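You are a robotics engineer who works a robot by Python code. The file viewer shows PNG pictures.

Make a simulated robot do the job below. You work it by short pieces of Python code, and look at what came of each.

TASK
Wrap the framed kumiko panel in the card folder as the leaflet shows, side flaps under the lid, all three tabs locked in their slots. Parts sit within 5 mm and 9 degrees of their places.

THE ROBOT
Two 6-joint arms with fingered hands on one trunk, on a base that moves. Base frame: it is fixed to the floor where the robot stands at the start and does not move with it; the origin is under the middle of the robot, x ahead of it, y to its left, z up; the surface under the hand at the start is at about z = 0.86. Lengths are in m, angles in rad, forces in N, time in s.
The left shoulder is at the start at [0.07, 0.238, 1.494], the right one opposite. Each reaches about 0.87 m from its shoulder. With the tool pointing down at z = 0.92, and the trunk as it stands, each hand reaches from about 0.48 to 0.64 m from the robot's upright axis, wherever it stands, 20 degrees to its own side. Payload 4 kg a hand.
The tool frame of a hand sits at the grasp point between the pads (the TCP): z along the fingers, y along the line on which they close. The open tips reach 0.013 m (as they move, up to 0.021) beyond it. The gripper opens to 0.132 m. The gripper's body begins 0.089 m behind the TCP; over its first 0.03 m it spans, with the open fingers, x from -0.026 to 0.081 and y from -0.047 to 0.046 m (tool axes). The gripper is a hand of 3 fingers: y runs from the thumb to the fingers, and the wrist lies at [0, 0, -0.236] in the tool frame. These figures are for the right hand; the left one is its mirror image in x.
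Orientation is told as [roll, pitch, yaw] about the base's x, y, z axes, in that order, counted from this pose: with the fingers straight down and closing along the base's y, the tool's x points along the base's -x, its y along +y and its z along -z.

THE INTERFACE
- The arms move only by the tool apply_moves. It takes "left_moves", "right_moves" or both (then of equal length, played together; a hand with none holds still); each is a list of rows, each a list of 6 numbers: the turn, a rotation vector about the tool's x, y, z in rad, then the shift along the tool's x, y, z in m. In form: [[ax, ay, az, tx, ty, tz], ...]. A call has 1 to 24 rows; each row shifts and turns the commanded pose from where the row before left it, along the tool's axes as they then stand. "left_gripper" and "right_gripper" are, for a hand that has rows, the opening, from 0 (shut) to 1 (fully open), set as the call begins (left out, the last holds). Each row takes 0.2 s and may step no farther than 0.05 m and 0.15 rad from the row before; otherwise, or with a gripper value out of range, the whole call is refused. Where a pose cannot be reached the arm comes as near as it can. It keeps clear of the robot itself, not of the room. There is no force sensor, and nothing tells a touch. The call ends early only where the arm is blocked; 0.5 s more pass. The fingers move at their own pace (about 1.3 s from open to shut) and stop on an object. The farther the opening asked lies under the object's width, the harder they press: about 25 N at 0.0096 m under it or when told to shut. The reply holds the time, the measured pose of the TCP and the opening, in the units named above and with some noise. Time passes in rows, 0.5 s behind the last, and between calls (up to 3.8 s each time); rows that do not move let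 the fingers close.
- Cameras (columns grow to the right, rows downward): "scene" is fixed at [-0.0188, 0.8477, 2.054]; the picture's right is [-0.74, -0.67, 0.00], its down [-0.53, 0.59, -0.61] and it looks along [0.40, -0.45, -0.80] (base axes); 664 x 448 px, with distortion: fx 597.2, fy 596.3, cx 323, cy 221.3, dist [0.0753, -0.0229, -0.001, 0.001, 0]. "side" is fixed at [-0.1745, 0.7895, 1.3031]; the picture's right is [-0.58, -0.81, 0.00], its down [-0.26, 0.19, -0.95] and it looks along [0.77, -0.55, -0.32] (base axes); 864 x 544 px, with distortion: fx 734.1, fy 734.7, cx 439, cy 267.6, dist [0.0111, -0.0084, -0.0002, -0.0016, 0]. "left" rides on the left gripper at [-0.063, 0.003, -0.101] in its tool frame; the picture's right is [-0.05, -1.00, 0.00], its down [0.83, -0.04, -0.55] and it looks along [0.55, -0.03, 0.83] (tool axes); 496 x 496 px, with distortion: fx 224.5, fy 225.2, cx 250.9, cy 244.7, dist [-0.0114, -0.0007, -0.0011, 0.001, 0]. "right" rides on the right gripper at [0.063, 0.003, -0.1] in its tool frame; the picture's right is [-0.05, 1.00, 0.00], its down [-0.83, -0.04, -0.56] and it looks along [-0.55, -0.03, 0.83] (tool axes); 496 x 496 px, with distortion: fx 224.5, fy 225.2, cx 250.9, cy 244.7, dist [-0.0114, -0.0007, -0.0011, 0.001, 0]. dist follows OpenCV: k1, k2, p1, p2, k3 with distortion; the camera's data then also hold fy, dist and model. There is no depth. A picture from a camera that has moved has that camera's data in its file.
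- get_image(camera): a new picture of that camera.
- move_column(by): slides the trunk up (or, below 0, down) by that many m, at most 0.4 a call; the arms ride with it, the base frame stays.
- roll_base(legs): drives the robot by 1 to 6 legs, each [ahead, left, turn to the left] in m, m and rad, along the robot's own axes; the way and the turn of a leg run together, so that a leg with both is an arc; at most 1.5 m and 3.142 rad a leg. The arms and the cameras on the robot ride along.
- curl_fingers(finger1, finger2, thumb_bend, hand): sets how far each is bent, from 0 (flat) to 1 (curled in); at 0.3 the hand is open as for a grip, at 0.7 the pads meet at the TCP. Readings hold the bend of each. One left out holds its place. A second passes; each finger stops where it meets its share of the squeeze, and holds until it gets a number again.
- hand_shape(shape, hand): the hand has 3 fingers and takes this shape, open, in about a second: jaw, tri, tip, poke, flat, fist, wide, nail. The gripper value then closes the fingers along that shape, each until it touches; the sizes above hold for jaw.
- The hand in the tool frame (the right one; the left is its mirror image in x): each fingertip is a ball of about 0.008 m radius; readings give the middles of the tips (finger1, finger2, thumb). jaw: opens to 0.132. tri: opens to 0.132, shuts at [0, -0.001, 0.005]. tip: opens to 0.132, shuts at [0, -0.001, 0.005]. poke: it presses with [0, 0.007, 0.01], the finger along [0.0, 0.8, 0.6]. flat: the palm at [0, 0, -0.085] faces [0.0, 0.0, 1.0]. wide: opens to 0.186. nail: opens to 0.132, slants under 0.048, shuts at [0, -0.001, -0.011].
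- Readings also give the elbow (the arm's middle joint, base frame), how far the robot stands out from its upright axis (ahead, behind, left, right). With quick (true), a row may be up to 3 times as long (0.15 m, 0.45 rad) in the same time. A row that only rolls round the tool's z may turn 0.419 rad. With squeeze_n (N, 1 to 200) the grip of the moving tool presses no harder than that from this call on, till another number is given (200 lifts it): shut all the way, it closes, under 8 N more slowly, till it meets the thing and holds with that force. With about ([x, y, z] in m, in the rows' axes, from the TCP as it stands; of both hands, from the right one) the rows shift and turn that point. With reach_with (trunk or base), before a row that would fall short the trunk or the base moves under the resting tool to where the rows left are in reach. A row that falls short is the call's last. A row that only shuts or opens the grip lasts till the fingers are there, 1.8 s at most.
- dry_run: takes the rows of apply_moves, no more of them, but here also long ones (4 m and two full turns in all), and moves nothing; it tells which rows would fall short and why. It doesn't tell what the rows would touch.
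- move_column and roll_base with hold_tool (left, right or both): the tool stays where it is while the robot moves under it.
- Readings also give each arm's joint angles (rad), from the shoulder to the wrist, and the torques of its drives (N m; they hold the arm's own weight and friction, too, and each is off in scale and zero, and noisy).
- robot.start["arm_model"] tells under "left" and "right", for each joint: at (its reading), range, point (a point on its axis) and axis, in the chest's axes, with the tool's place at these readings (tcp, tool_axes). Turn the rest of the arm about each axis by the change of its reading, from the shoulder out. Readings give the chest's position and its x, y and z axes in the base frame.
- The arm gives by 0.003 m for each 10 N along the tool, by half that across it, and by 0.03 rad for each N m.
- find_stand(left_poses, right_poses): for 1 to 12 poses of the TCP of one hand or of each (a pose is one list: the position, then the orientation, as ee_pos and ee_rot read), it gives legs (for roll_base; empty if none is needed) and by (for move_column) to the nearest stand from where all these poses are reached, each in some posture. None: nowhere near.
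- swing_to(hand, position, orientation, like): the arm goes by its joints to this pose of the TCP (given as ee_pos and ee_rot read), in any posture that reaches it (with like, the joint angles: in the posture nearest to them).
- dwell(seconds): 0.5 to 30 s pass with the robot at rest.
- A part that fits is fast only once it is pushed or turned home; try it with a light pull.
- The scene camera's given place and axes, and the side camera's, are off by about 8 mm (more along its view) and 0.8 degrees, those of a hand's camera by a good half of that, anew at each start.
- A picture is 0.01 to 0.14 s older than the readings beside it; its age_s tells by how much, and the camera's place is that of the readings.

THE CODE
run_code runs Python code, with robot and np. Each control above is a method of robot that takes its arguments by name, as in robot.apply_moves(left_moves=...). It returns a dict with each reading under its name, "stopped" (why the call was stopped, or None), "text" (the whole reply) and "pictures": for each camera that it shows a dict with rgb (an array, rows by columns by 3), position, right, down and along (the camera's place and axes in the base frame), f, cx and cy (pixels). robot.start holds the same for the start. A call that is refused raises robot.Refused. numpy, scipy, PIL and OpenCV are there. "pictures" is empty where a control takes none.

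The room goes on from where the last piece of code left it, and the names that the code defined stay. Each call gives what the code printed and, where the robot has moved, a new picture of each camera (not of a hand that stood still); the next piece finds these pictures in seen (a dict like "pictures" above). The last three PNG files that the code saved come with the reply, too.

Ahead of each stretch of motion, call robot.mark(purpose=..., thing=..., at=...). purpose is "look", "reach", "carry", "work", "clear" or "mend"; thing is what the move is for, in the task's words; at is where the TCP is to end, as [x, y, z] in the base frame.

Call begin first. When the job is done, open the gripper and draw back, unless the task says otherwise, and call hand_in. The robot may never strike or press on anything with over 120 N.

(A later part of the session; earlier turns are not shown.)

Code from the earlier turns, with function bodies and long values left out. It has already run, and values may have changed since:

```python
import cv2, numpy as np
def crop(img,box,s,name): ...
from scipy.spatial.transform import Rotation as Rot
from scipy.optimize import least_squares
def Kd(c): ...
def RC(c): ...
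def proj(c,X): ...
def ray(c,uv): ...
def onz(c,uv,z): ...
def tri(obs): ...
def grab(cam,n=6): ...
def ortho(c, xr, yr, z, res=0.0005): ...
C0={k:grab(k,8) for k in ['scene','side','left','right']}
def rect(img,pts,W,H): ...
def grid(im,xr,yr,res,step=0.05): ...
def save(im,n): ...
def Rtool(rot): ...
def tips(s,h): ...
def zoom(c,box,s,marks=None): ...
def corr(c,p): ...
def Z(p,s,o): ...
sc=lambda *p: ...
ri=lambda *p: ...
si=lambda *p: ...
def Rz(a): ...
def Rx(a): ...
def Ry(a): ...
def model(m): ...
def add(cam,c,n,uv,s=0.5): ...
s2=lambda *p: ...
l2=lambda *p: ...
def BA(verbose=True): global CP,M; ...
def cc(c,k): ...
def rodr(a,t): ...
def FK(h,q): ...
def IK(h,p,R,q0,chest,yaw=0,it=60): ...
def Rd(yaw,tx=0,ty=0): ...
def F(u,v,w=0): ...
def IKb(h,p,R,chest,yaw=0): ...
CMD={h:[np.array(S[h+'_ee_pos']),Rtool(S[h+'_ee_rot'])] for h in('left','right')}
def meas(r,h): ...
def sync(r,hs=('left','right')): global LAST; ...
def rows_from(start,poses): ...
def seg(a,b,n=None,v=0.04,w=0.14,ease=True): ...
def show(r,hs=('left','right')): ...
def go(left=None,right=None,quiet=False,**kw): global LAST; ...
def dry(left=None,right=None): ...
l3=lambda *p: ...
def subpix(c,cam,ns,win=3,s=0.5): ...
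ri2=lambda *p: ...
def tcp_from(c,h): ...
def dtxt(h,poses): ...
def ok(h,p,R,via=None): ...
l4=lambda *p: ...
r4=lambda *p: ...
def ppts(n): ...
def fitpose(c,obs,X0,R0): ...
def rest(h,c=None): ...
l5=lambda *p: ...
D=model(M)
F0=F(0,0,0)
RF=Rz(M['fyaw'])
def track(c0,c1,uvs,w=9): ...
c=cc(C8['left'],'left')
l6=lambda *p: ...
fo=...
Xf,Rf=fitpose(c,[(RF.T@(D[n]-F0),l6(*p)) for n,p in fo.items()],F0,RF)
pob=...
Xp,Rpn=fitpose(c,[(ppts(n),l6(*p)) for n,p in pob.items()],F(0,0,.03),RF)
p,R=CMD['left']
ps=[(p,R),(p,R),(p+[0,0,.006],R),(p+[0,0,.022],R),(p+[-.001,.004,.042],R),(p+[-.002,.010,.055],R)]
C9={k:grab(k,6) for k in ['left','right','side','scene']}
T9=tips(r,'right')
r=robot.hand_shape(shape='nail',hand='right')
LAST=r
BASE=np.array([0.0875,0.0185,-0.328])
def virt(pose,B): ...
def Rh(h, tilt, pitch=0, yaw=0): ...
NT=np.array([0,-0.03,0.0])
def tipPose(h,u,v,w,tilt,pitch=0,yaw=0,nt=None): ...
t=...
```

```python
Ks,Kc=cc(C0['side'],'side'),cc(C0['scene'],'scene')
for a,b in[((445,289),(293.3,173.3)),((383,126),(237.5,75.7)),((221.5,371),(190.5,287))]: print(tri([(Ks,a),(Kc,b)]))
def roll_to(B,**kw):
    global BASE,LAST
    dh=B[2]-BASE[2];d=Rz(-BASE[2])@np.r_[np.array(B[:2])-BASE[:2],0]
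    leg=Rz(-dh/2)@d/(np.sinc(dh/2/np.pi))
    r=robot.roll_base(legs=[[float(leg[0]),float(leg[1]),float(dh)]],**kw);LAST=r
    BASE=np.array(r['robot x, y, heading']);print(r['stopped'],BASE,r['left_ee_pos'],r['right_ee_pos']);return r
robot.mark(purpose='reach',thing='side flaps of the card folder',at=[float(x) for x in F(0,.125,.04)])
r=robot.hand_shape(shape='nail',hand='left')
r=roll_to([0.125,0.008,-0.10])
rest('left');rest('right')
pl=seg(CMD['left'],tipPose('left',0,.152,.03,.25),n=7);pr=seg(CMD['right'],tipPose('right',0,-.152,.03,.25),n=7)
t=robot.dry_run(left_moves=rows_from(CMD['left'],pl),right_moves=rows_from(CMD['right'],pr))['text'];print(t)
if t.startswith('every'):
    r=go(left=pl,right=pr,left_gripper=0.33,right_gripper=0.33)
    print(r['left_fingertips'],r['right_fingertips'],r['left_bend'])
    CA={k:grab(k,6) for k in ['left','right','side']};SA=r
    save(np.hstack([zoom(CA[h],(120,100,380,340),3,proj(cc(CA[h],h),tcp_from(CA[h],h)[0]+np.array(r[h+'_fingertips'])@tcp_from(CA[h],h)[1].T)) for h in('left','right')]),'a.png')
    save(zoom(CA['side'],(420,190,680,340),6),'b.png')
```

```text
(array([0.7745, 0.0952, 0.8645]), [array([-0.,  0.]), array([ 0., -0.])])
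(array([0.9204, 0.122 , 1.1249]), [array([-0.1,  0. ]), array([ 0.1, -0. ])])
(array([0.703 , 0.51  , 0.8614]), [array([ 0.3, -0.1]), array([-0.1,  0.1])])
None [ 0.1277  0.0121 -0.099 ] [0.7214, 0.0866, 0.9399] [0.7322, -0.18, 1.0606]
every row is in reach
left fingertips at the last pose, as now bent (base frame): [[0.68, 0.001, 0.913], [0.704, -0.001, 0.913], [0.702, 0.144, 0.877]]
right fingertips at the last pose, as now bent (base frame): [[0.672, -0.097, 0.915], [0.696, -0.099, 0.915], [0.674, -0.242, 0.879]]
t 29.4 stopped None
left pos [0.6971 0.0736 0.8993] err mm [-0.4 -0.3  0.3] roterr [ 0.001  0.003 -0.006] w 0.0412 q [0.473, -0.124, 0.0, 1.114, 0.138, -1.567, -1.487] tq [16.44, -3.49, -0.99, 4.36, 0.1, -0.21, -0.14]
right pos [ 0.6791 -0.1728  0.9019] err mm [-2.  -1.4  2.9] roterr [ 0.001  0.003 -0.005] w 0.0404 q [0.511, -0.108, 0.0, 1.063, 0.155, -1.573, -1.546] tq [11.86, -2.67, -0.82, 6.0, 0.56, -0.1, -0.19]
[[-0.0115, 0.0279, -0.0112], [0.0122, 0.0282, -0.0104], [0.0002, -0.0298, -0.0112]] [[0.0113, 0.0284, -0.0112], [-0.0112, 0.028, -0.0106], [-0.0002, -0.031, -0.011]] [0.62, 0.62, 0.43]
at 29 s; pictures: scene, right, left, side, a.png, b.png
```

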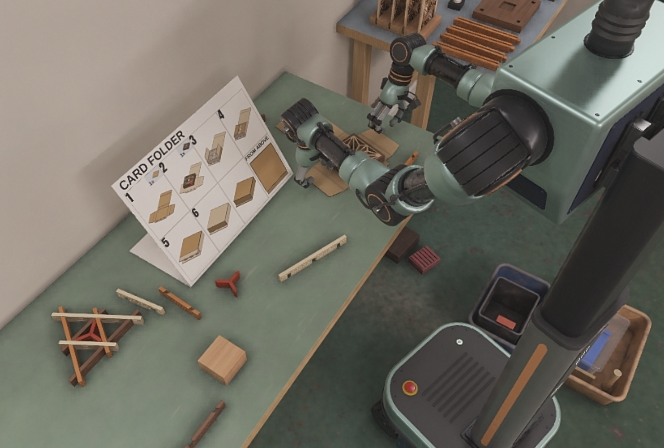

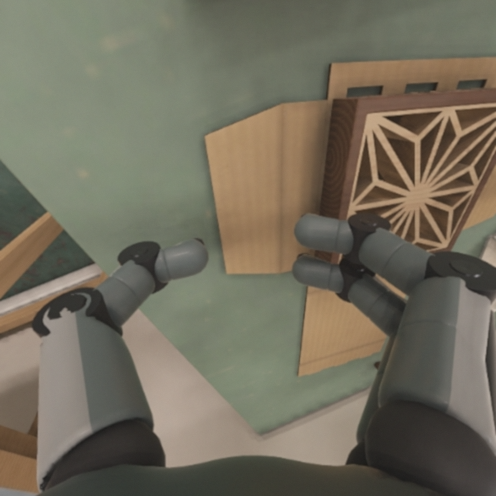

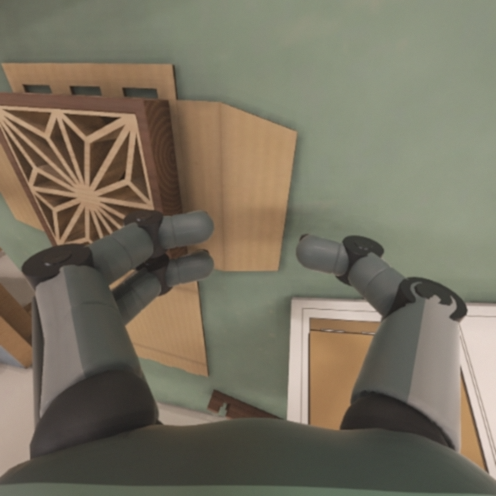

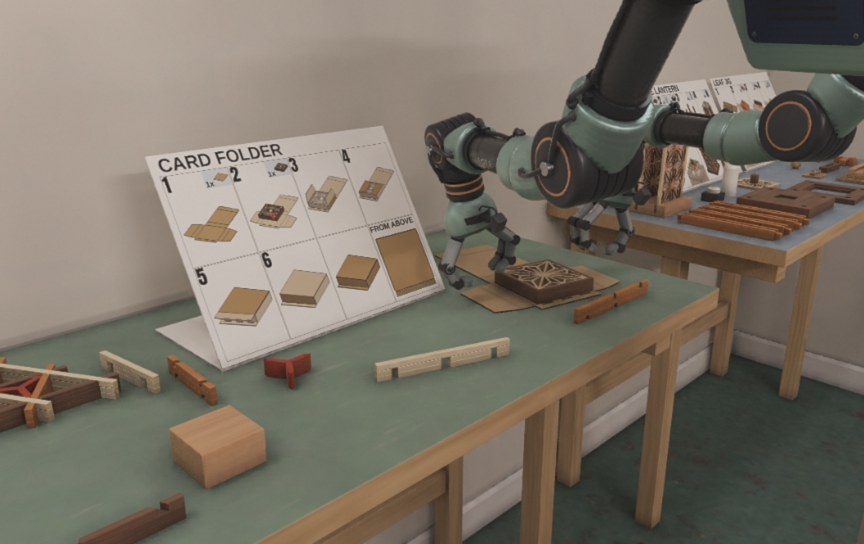

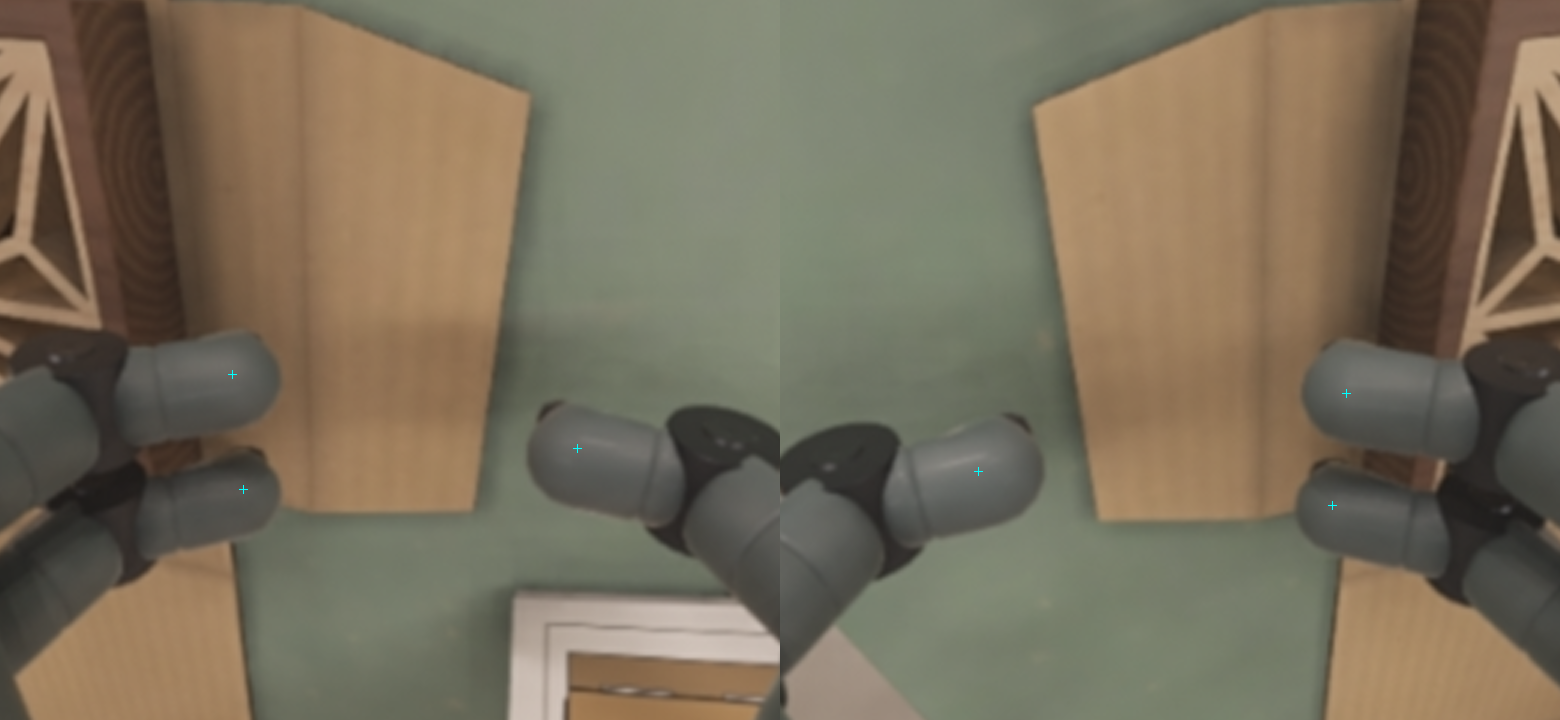

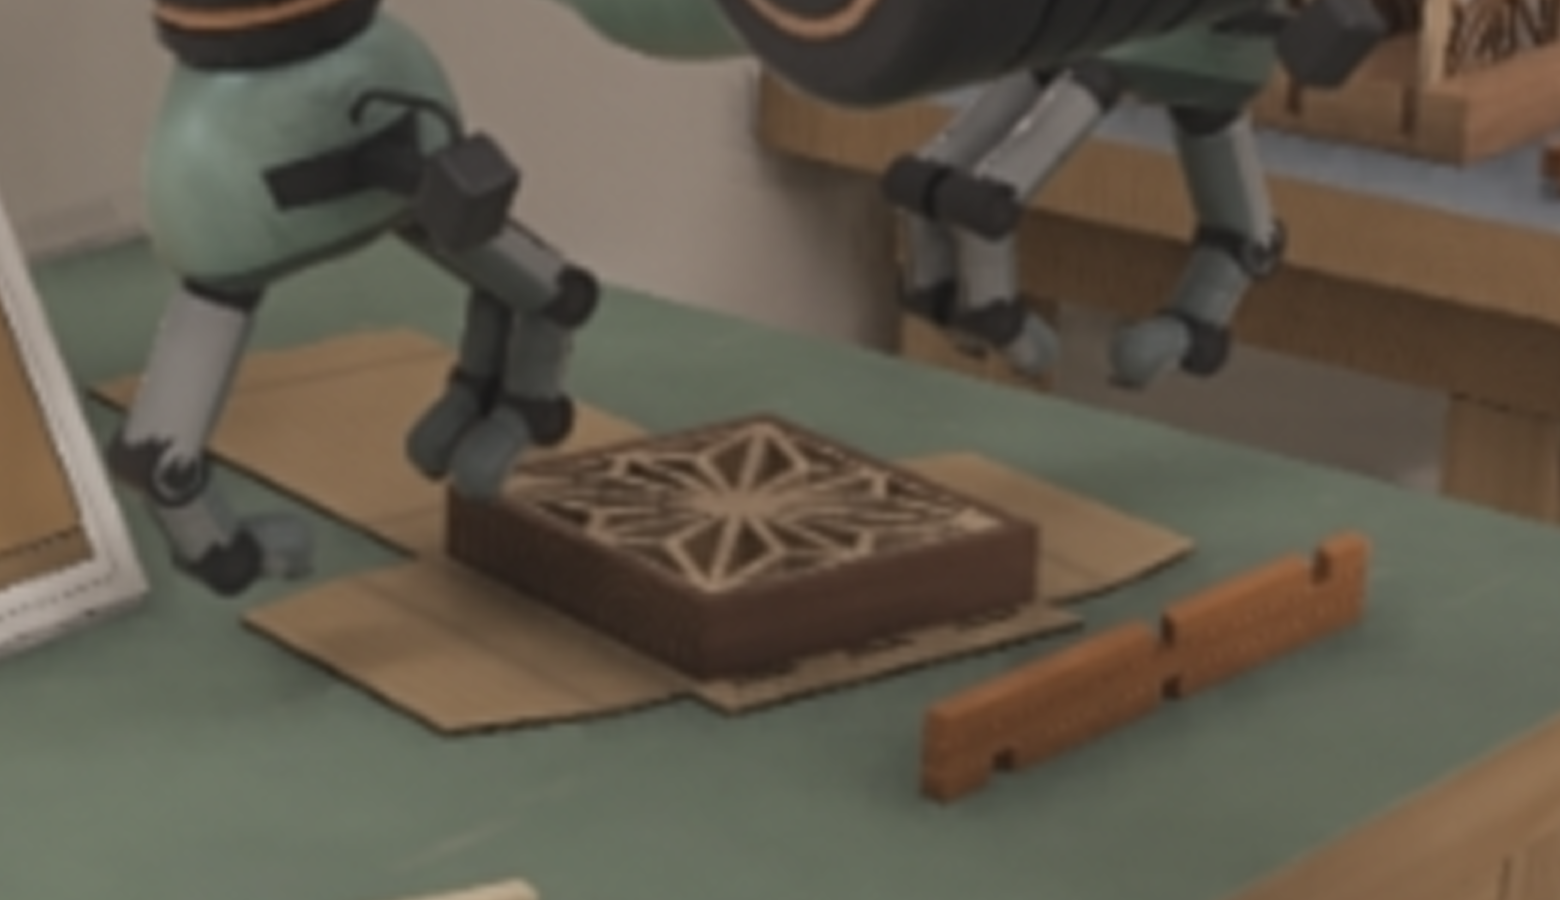

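```python
def toolcam(c,h):
    p,R=tcp_from(c,h);k=cc(c,h);d=dict(k);d['position']=R.T@(k['position']-p)
    for n in('right','down','along'): d[n]=R.T@k[n]
    return d
def onx(c,uv,x):
    r=ray(c,uv);t=(x-c['position'][0])/r[:,0];return c['position']+r*t[:,None]
TL,TR=toolcam(CA['left'],'left'),toolcam(CA['right'],'right')
save(np.hstack([zoom(CA['left'],(285,210,415,310),6),zoom(CA['right'],(90,215,220,315),6)]),'a.png')
CA['side']=grab('side',16)
save(np.hstack([zoom(CA['side'],(430,250,520,300),10),zoom(CA['side'],(575,220,645,270),10)]),'b.png')
for x in(.008,.010):
    print('DIP',onx(TL,[(720/3+120,435/3+100)],-x),onx(TR,[(58/3+120,447/3+100)],x))
print('tip',onx(TL,[(578/3+120,455/3+100)],0),onx(TR,[(213/3+120,470/3+100)],0))
for x in(.002,.004,.006): print('nail',onx(TL,[(545/3+120,405/3+100)],-x),onx(TR,[(243/3+120,417/3+100)],x))
```

```text
DIP [[-0.008  -0.0492 -0.0183]] [[ 0.008  -0.0506 -0.0143]]
DIP [[-0.01   -0.0472 -0.0215]] [[ 0.01   -0.0487 -0.0174]]
tip [[ 0.     -0.0294 -0.0136]] [[ 0.     -0.0285 -0.0112]]
nail [[-0.002  -0.026  -0.0007]] [[ 0.002  -0.0255  0.0016]]
nail [[-0.004  -0.0249 -0.0042]] [[ 0.004  -0.0245 -0.0016]]
nail [[-0.006  -0.0239 -0.0077]] [[ 0.006  -0.0236 -0.0049]]
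at 29 s; pictures: a.png, b.png
```

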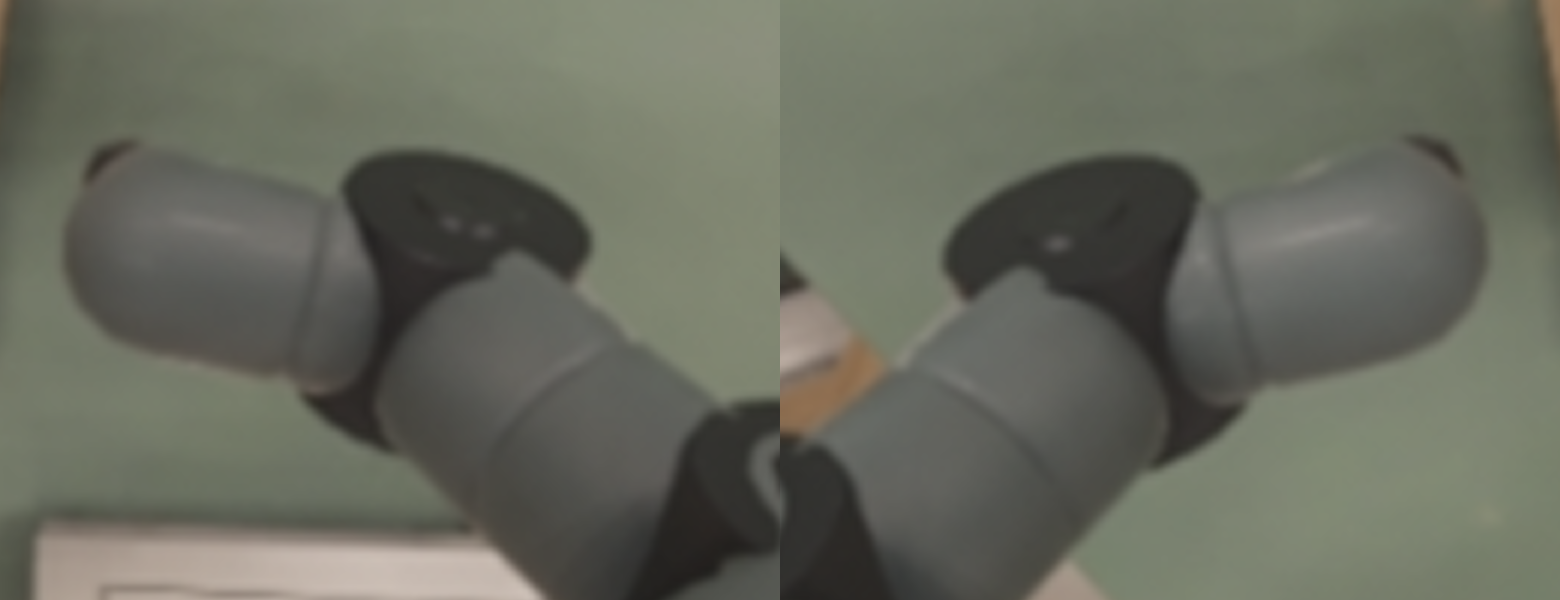

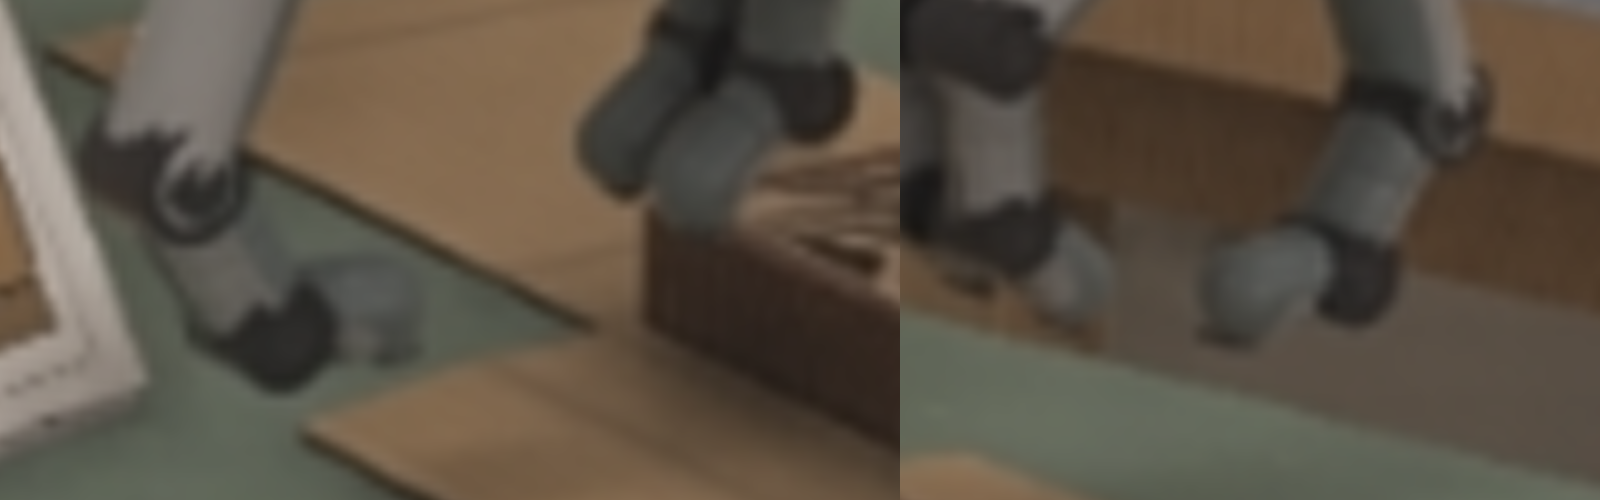

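```python
def edgefit(c,segs,X0,R0,dof=6,span=4,it=3,verbose=True):
    # segs: list of (P0,P1) in object frame on card/table boundary; fits pose to colour edges
    from scipy.ndimage import map_coordinates,gaussian_filter
    im=c['rgb'].astype(float);g=gaussian_filter((im[...,0]-im[...,1]),0.6)
    X,R=np.array(X0,float),R0.copy()
    for k in range(it):
        obs=[]
        for P0,P1 in segs:
            P0,P1=np.array(P0,float),np.array(P1,float)
            for t in np.linspace(.08,.92,12):
                Pm=P0+(P1-P0)*t;a=proj(c,X+R@Pm);b=proj(c,X+R@(Pm+(P1-P0)*.01));d=(b-a)/np.linalg.norm(b-a);n=np.array([-d[1],d[0]])
                if not(5<a[0]<490 and 5<a[1]<490):continue
                s=np.arange(-span,span+.01,.1);pts=a+s[:,None]*n
                v=map_coordinates(g,[pts[:,1],pts[:,0]],order=3);dv=np.abs(np.gradient(v,.1));i=dv.argmax()
                if dv[i]>5 and 2<i<len(s)-3: obs.append((Pm,pts[i],n))
        def f(x):
            Rr=Rot.from_rotvec(x[3:]).as_matrix()@R
            r=np.array([(proj(c,X+x[:3]+Rr@P_)-u)@n for P_,u,n in obs])
            return np.r_[r,x[3:5]/0.002*0.5]
        o=least_squares(f,np.zeros(6),loss='soft_l1',f_scale=.4,x_scale=.01)
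        X=X+o.x[:3];R=Rot.from_rotvec(o.x[3:]).as_matrix()@R
    if verbose: print('n',len(obs),'rms',np.sqrt(np.mean(o.fun**2)).round(2),X,Rot.from_matrix(R).as_euler('xyz'))
    return X,R
hw,hb,sw,sf,tap,lip=[M[k] for k in('hw','hb','sw','sf','tap','lip')];ow=hw+sw+sf;EE=hb+M['bw']+M['lid']+M['ff']
def sideSegs(s): return [((-tap,s*ow,.002),(tap,s*ow,.002)),((-tap,s*ow,.002),(-hb+.001,s*(hw+sw),.002)),((tap,s*ow,.002),(hb-.001,s*(hw+sw),.002)),((-hb+.001,s*(hw+.005),.002),(-hb+.001,s*(hw+sw),.002)),((-lip,s*hw,.002),(-lip,-s*.02,.002)),((-lip,s*hw,.002),(-hb,s*hw,.002)),((.11,s*hw,.002),(EE,s*hw,.002)),((EE,s*hw,.002),(EE,s*.03,.002))]
FP={}
for h,s in(('left',1),('right',-1)):
    FP[h]=edgefit(cc(CA[h],h),sideSegs(s),F0,RF,span=5)
    p,R=tcp_from(CA[h],h);print(h,'tcp',p,'cmd',CMD[h][0])
    for nm,P_ in(('nail',[0,-.025,-.001]),): print(nm,FP[h][1].T@(p+R@np.array(P_)-FP[h][0]))
print(F0)
```

```text
n 96 rms 0.28 [ 0.6889 -0.0487  0.8615] [ 0.0015 -0.0024 -0.0646]
left tcp [0.6974 0.0726 0.8985] cmd [0.6975 0.0739 0.899 ]
nail [0.0008 0.1461 0.0316]
n 96 rms 0.27 [ 0.6879 -0.05    0.8618] [-0.0009 -0.0014 -0.0712]
right tcp [ 0.6788 -0.172   0.9012] cmd [ 0.6811 -0.1714  0.899 ]
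nail [-0.0004 -0.1468  0.034 ]
[ 0.6893 -0.0487  0.8616]
at 29 s; pictures: none, as the robot has not moved
```

```python
print('PIP',onx(TL,[(56,260)],-.022),onx(TR,[(458,265)],.022),'DIP',onx(TL,[(143,218)],-.021),onx(TR,[(369,223)],.021))
NT=np.array([0,-0.0140,-0.001])
def nailPose(h,u,v,w,tilt,pitch=0,yaw=0):
    R=Rh(h,tilt,pitch,yaw);return (FP[h][0]+RF@np.array([u,v,w])-R@NT,R)
def state(r,hs=('left','right'),n=4,fit=None):
    out={}
    for h in hs:
        c=grab(h,n);out[h]=c;p,R=tcp_from(c,h)
        th=np.array(r[h+'_fingertips'])
        print(h,'nail uvw',RF.T@(p+R@(th[2]+[0,.005,.010])-FP[h][0]),'cmd',RF.T@(CMD[h][0]+CMD[h][1]@NT-FP[h][0]),'tips',th.tolist(),'tq',r[h+'_joint torques'])
    return out
rest('left',CA['left']);rest('right',CA['right'])
r=go(left=seg(CMD['left'],nailPose('left',0,.143,.004,.17),n=4),right=seg(CMD['right'],nailPose('right',0,-.143,.004,.17),n=4),left_gripper=.16,right_gripper=.16,quiet=True)
CB=state(r);CB['side']=grab('side',8)
def views(C,box=(150,130,350,330),s=4,sbox=(430,220,680,330)):
    save(np.hstack([zoom(C[h],box,s) for h in('left','right') if h in C]),'a.png')
    save(zoom(C['side'] if 'side' in C else grab('side',8),sbox,6),'b.png')
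views(CB)
```

```text
PIP [[-0.022   0.059  -0.0554]] [[ 0.022   0.0605 -0.0515]] DIP [[-0.021   0.0463 -0.0251]] [[ 0.021   0.0481 -0.0236]]
left nail uvw [0.0016 0.1441 0.0047] cmd [0.    0.143 0.004] tips [[-0.012, 0.0182, -0.0111], [0.0126, 0.0184, -0.0107], [-0.0003, -0.0198, -0.0119]] tq [16.22, -3.69, -1.06, 4.16, -0.01, -0.07, -0.1]
right nail uvw [ 0.0015 -0.1427  0.0057] cmd [-0.    -0.143  0.004] tips [[0.0121, 0.0185, -0.0115], [-0.0122, 0.0184, -0.011], [-0.0005, -0.0203, -0.0119]] tq [11.62, -1.99, -0.72, 6.29, 0.48, -0.13, -0.22]
at 31 s; pictures: scene, right, left, side, a.png, b.png
```

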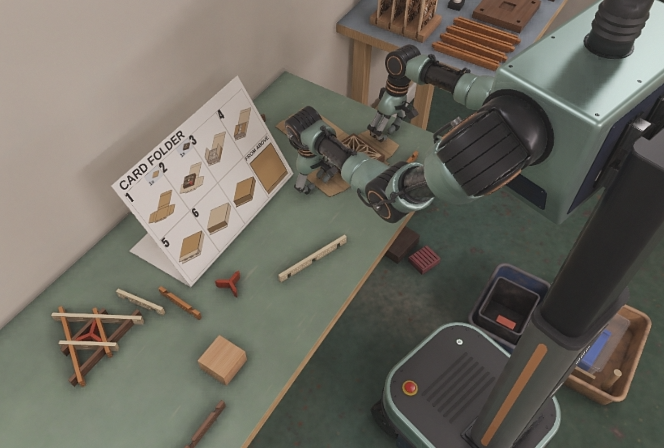

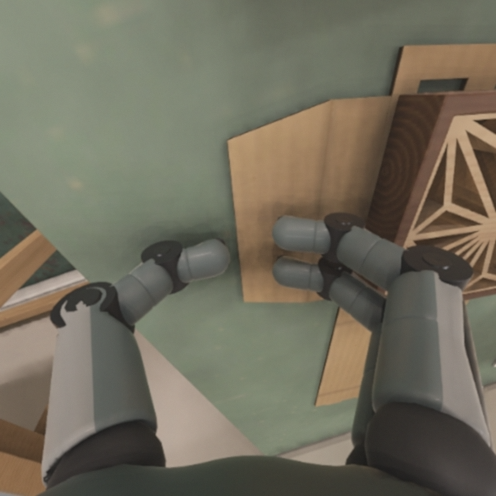

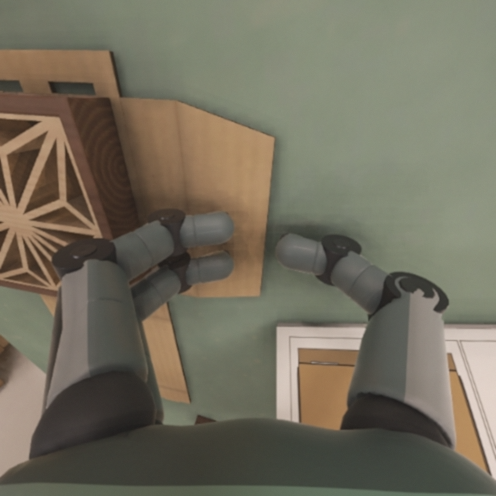

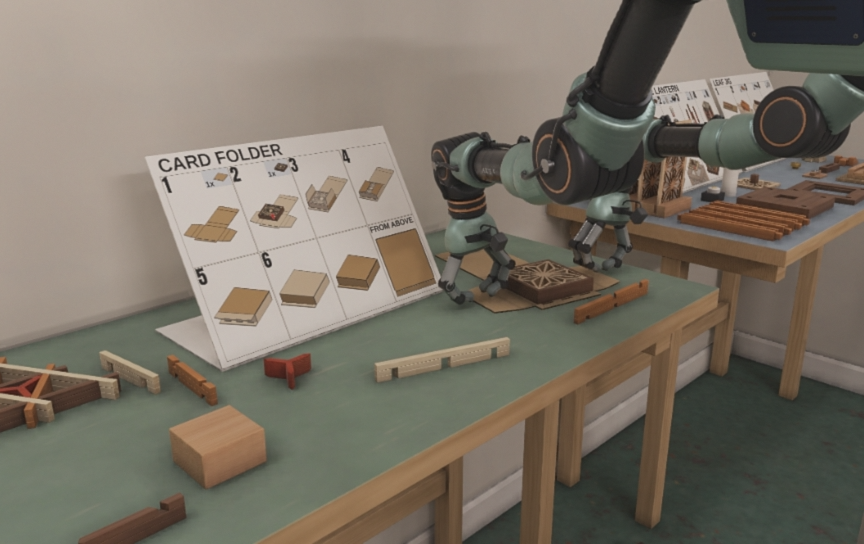

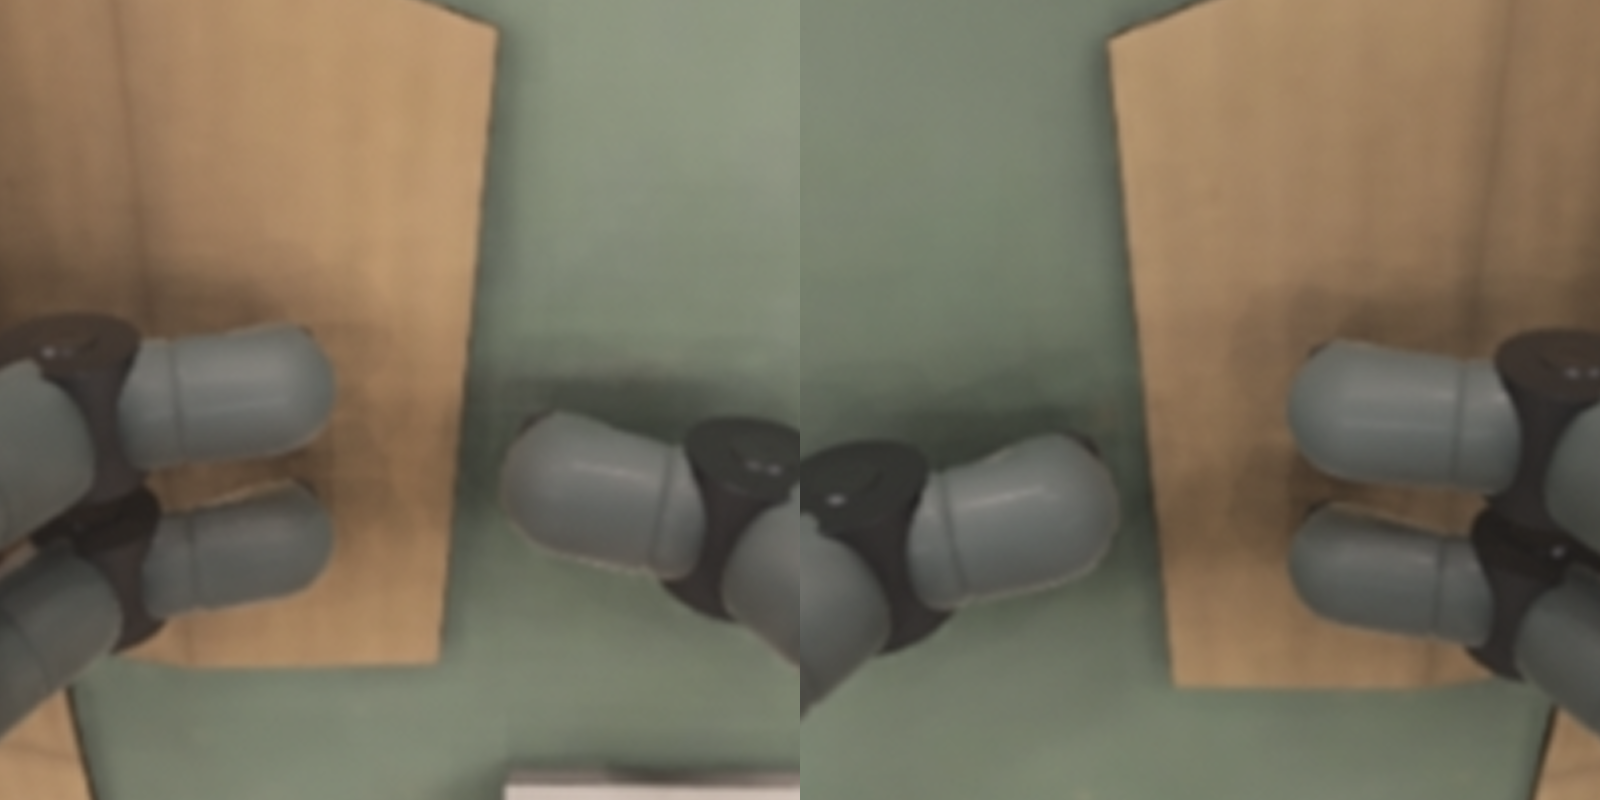

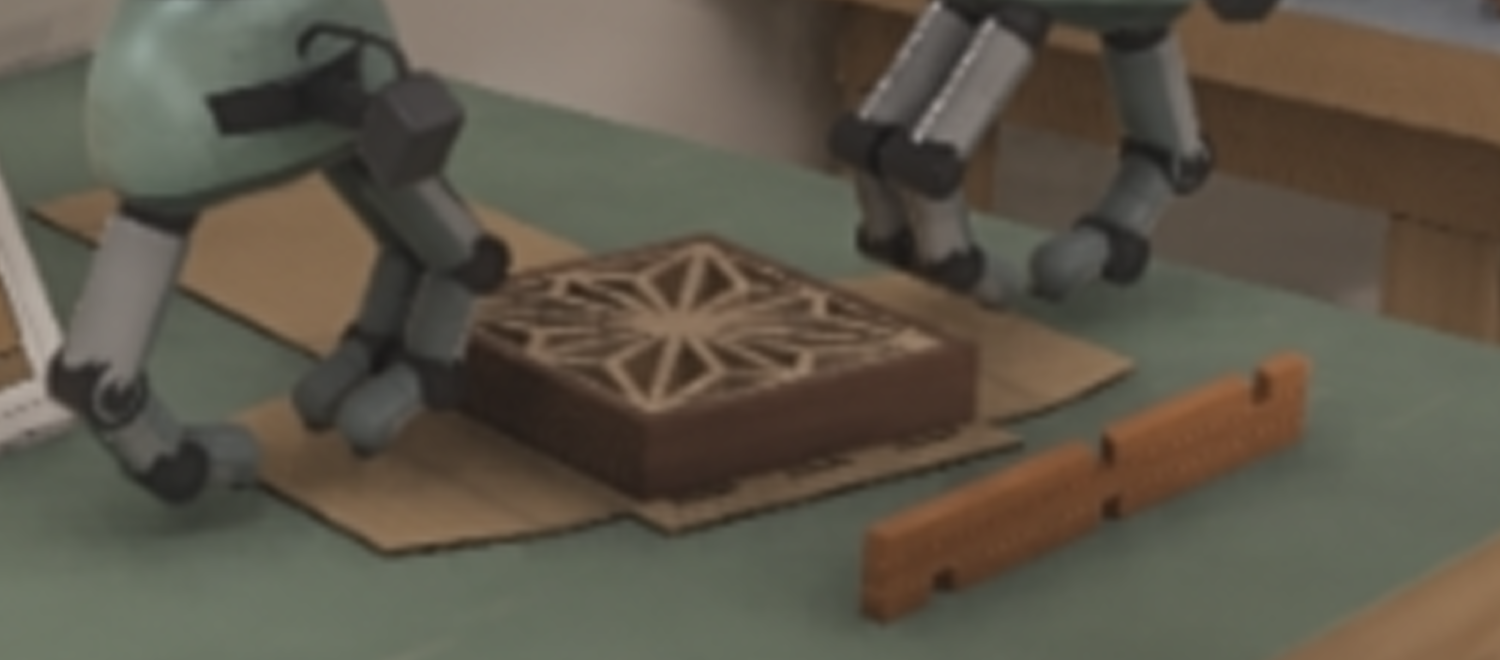

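```python
robot.mark(purpose='work',thing='side flaps of the card folder',at=[float(x) for x in nailPose('left',0,.131,0,.17)[0]])
r=go(left=seg(CMD['left'],nailPose('left',0,.1405,-.0025,.17),n=3),right=seg(CMD['right'],nailPose('right',0,-.1415,-.0035,.17),n=3),quiet=True)
CB2=state(r);views(CB2)
```

```text
left nail uvw [ 0.0002  0.1414 -0.0015] cmd [ 0.      0.1405 -0.0025] tips [[-0.0116, 0.0184, -0.0116], [0.0116, 0.019, -0.0112], [-0.0003, -0.0198, -0.0119]] tq [17.06, -3.64, -1.09, 4.17, 0.09, -0.15, -0.17]
right nail uvw [ 0.0012 -0.1418 -0.0036] cmd [ 0.     -0.1415 -0.0035] tips [[0.0118, 0.0187, -0.0102], [-0.0116, 0.0192, -0.0109], [0.0, -0.0188, -0.0118]] tq [11.72, -2.36, -0.71, 5.06, 0.68, -0.06, -0.22]
at 32 s; pictures: scene, right, left, side, a.png, b.png
```

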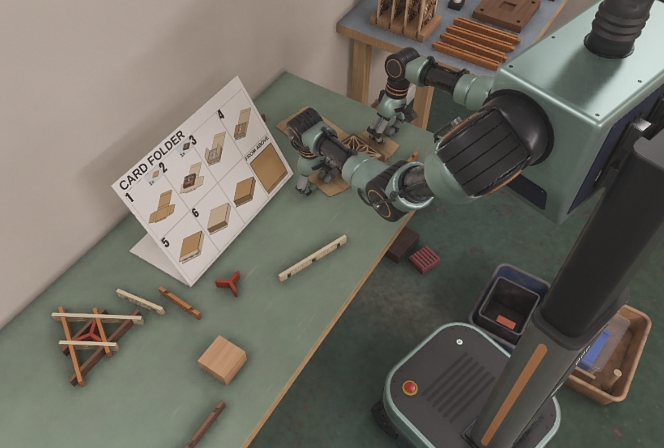

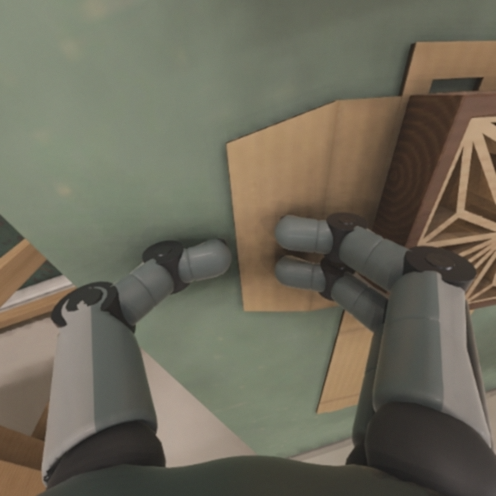

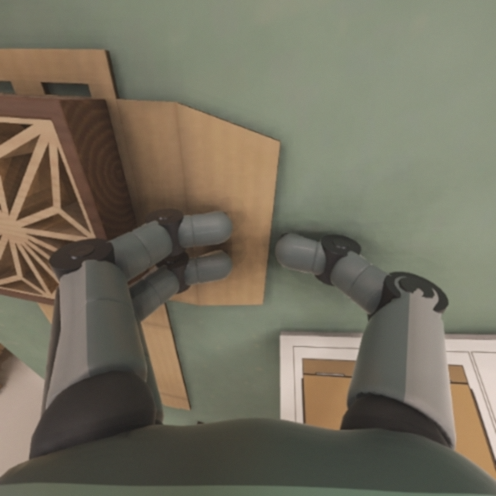

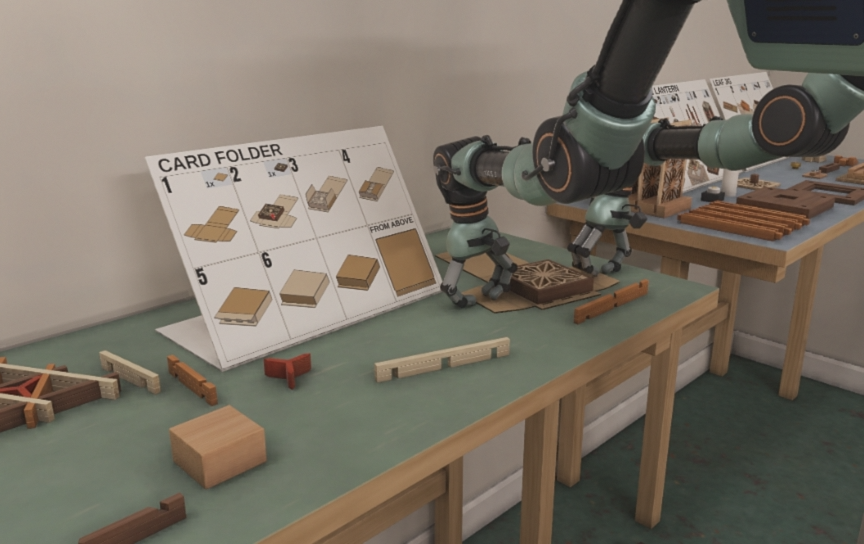

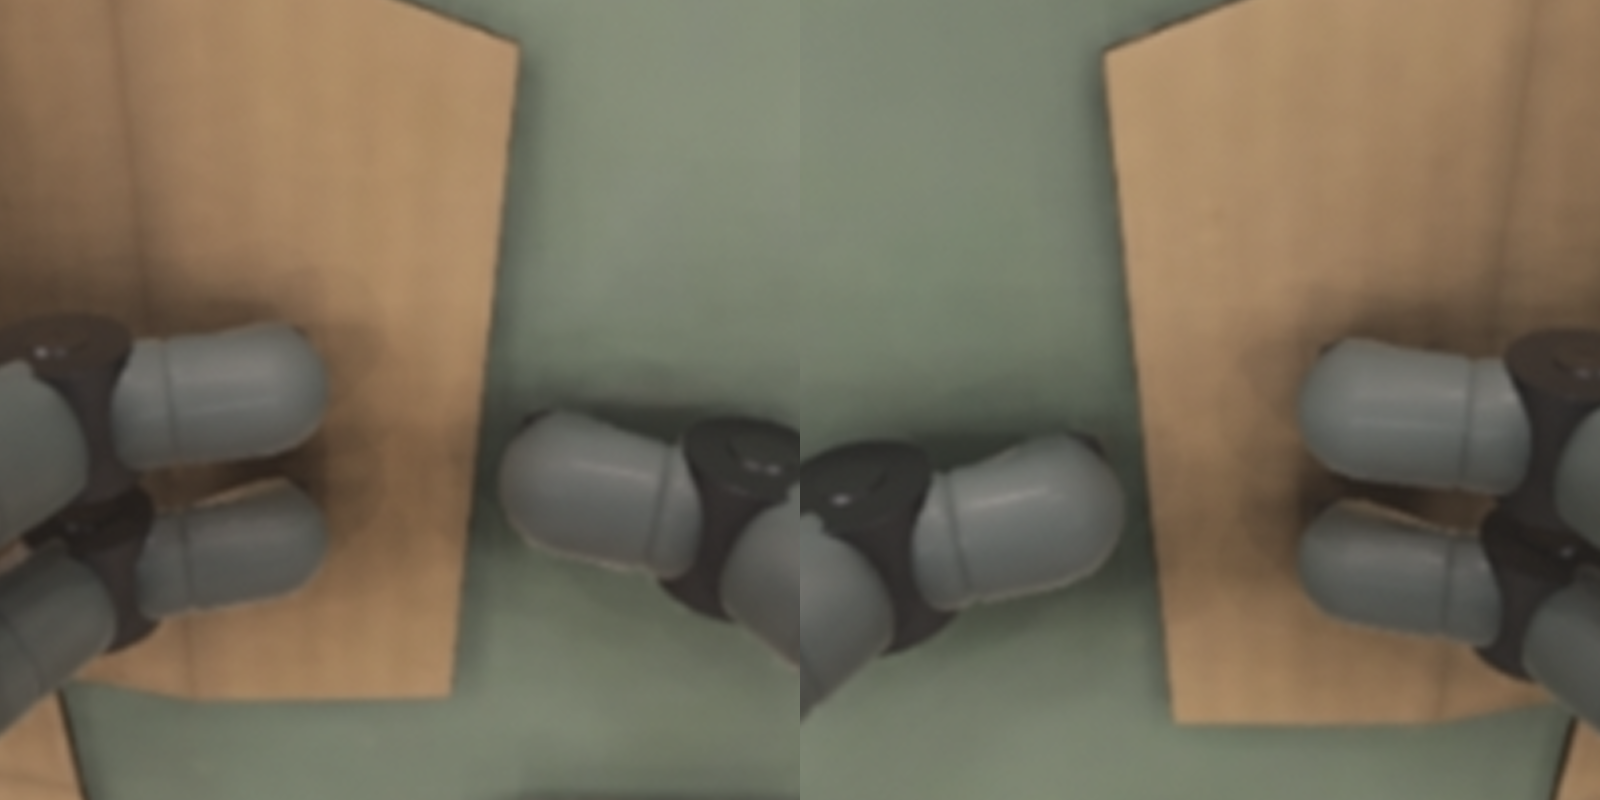

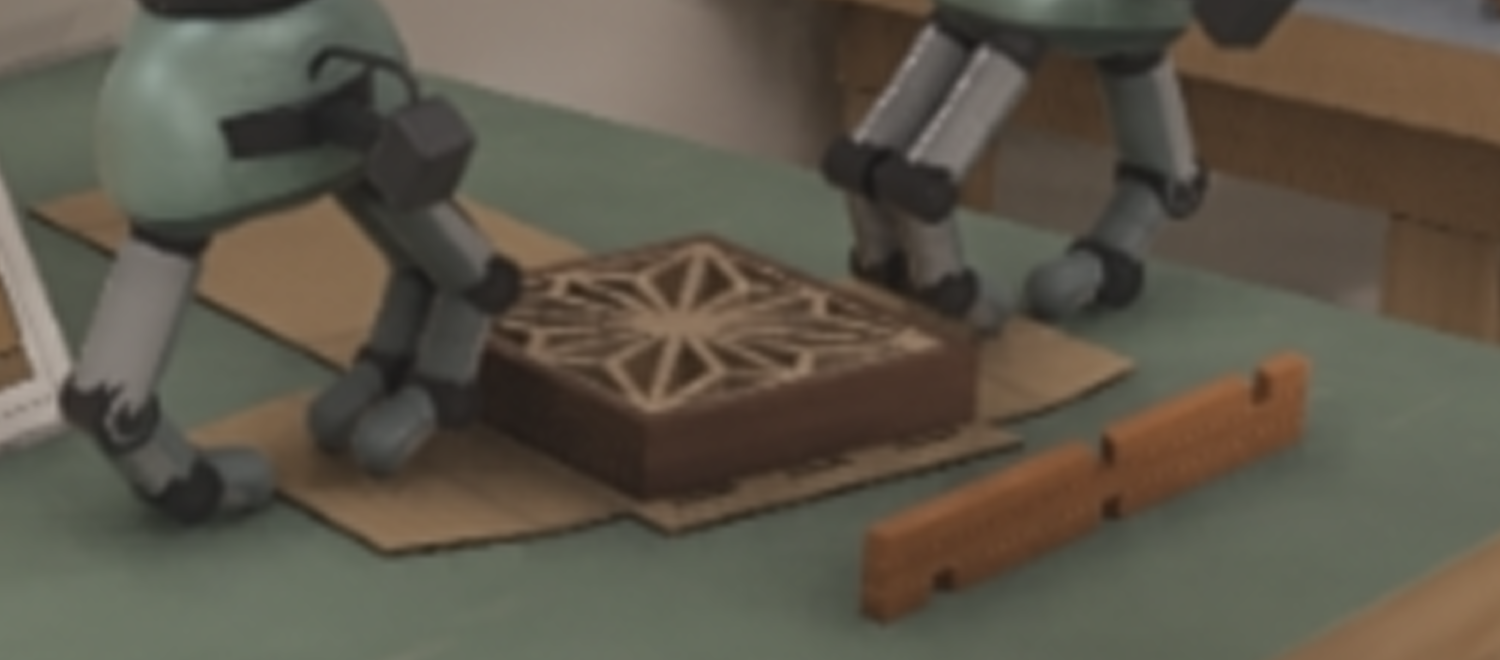

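```python
for C,r_ in((CB,None),(CB2,None)):
  for h,s,uv in(('left',1,(150+572/4,130+483/4)),('right',-1,(150+252/4,130+503/4))):
    c=cc(C[h],h);X,R_=edgefit(c,sideSegs(s),FP[h][0],RF,span=5)
    p,R=tcp_from(C[h],h);tb=onx(toolcam(C[h],h),[uv],0)[0]
    print(h,'ball tool',tb,'ball uvw',R_.T@(p+R@tb-X),'reading-based',R_.T@(p+R@np.array([0,-.0198,-.0117])-X))
Ks=cc(CB2['side'] if 'side' in CB2 else grab('side',12),'side')
TT=np.vstack([tcp_from(CB2[h],h)[0]+np.array(r[h+'_fingertips'])@tcp_from(CB2[h],h)[1].T for h in('left','right')])
print(TT)
TG=TT.copy();TG[:,2]=M['zt']
mk=proj(Ks,np.vstack([TT,TG]))
save(np.hstack([zoom(Ks,(440,270,520,320),11,mk),zoom(Ks,(570,245,630,295),11,mk)]),'a.png')
```

```text
n 92 rms 0.25 [ 0.6904 -0.0486  0.8614] [ 0.0012  0.0002 -0.0647]
left ball tool [ 0.     -0.0195 -0.0134] ball uvw [0.0008 0.1505 0.0151] reading-based [0.0008 0.1505 0.0134]
n 90 rms 0.33 [ 0.6883 -0.0484  0.863 ] [-0.0002 -0.0018 -0.0699]
right ball tool [ 0.     -0.0175 -0.0113] ball uvw [ 0.0012 -0.1481  0.0133] reading-based [ 0.0012 -0.1505  0.0133]
n 91 rms 0.29 [ 0.6893 -0.0484  0.8616] [ 0.0033 -0.0006 -0.0662]
left ball tool [ 0.     -0.0195 -0.0134] ball uvw [0.0002 0.1476 0.0085] reading-based [0.0002 0.1477 0.0067]
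n 89 rms 0.31 [ 0.6888 -0.0501  0.8609] [-0.0031  0.0001 -0.0724]
right ball tool [ 0.     -0.0175 -0.0113] ball uvw [ 0.0011 -0.1471  0.0056] reading-based [ 0.0011 -0.1494  0.0056]
[[ 0.6851  0.0622  0.8753]
 [ 0.7082  0.0599  0.875 ]
 [ 0.6989  0.099   0.869 ]
 [ 0.6698 -0.1603  0.872 ]
 [ 0.6932 -0.1615  0.8728]
 [ 0.6792 -0.1982  0.8672]]
at 32 s; pictures: a.png
```

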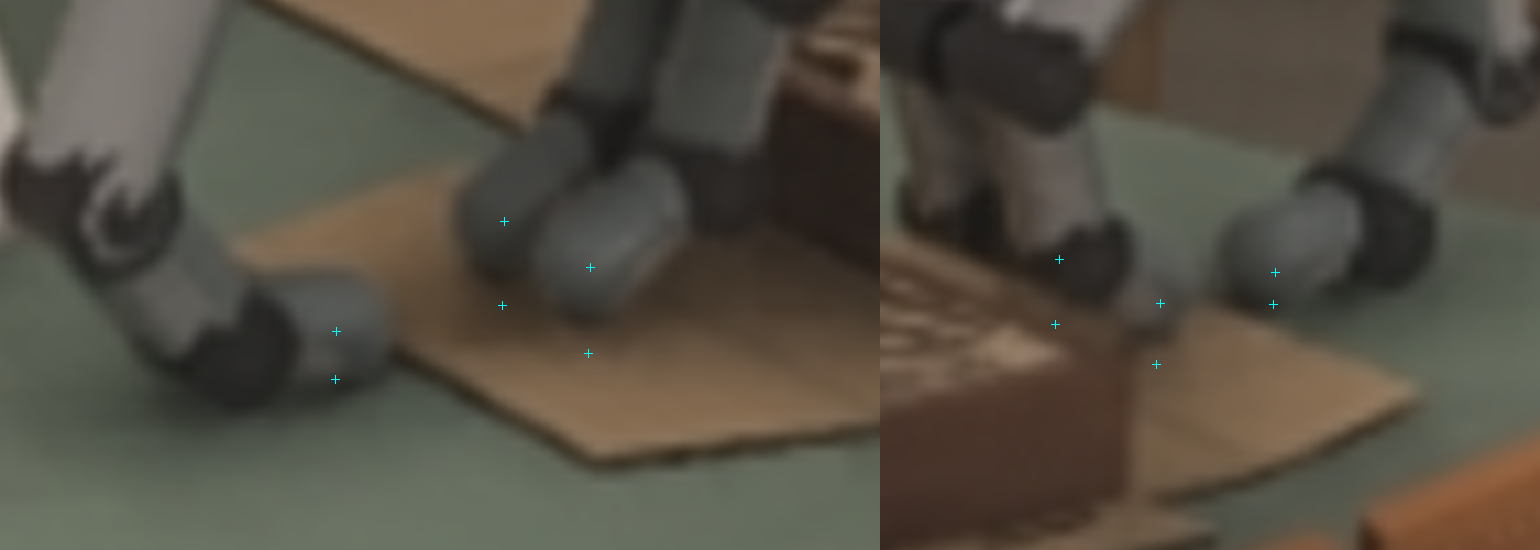

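```python
L=[nailPose('left',0,v,-.004,.17) for v in(.1405,.138,.1355,.1335,.132)]
Rr=[nailPose('right',0,-v,-.005,.17) for v in(.1415,.139,.1365,.1345,.133)]
r=go(left=L,right=Rr,quiet=True)
CB3=state(r);views(CB3)
for h,s in(('left',1),('right',-1)):
    c=cc(CB3[h],h);X,R_=edgefit(c,sideSegs(s),FP[h][0],RF,span=5)
    p,R=tcp_from(CB3[h],h);print(R_.T@(p+R@np.array([0,-.0198,-.0117])-X))
```

```text
left nail uvw [ 0.0008  0.1351 -0.0015] cmd [ 0.     0.132 -0.004] tips [[-0.0116, 0.0184, -0.0116], [0.0116, 0.019, -0.0112], [0.0008, -0.0204, -0.0129]] tq [15.82, -6.22, -0.92, 3.18, 0.54, -0.25, -0.14]
right nail uvw [ 0.0002 -0.1348 -0.0028] cmd [ 0.    -0.133 -0.005] tips [[0.0118, 0.0187, -0.0102], [-0.0116, 0.0192, -0.0109], [0.0002, -0.0207, -0.012]] tq [10.91, -4.66, -0.46, 4.61, 1.45, 0.15, -0.2]
n 89 rms 0.28 [ 0.6889 -0.0488  0.861 ] [ 0.0015 -0.0011 -0.0667]
[-0.      0.141   0.0068]
n 87 rms 0.32 [ 0.6883 -0.0483  0.861 ] [ 0.0002 -0.0028 -0.0709]
[ 0.0007 -0.1422  0.0069]
at 33 s; pictures: scene, right, left, side, a.png, b.png
```

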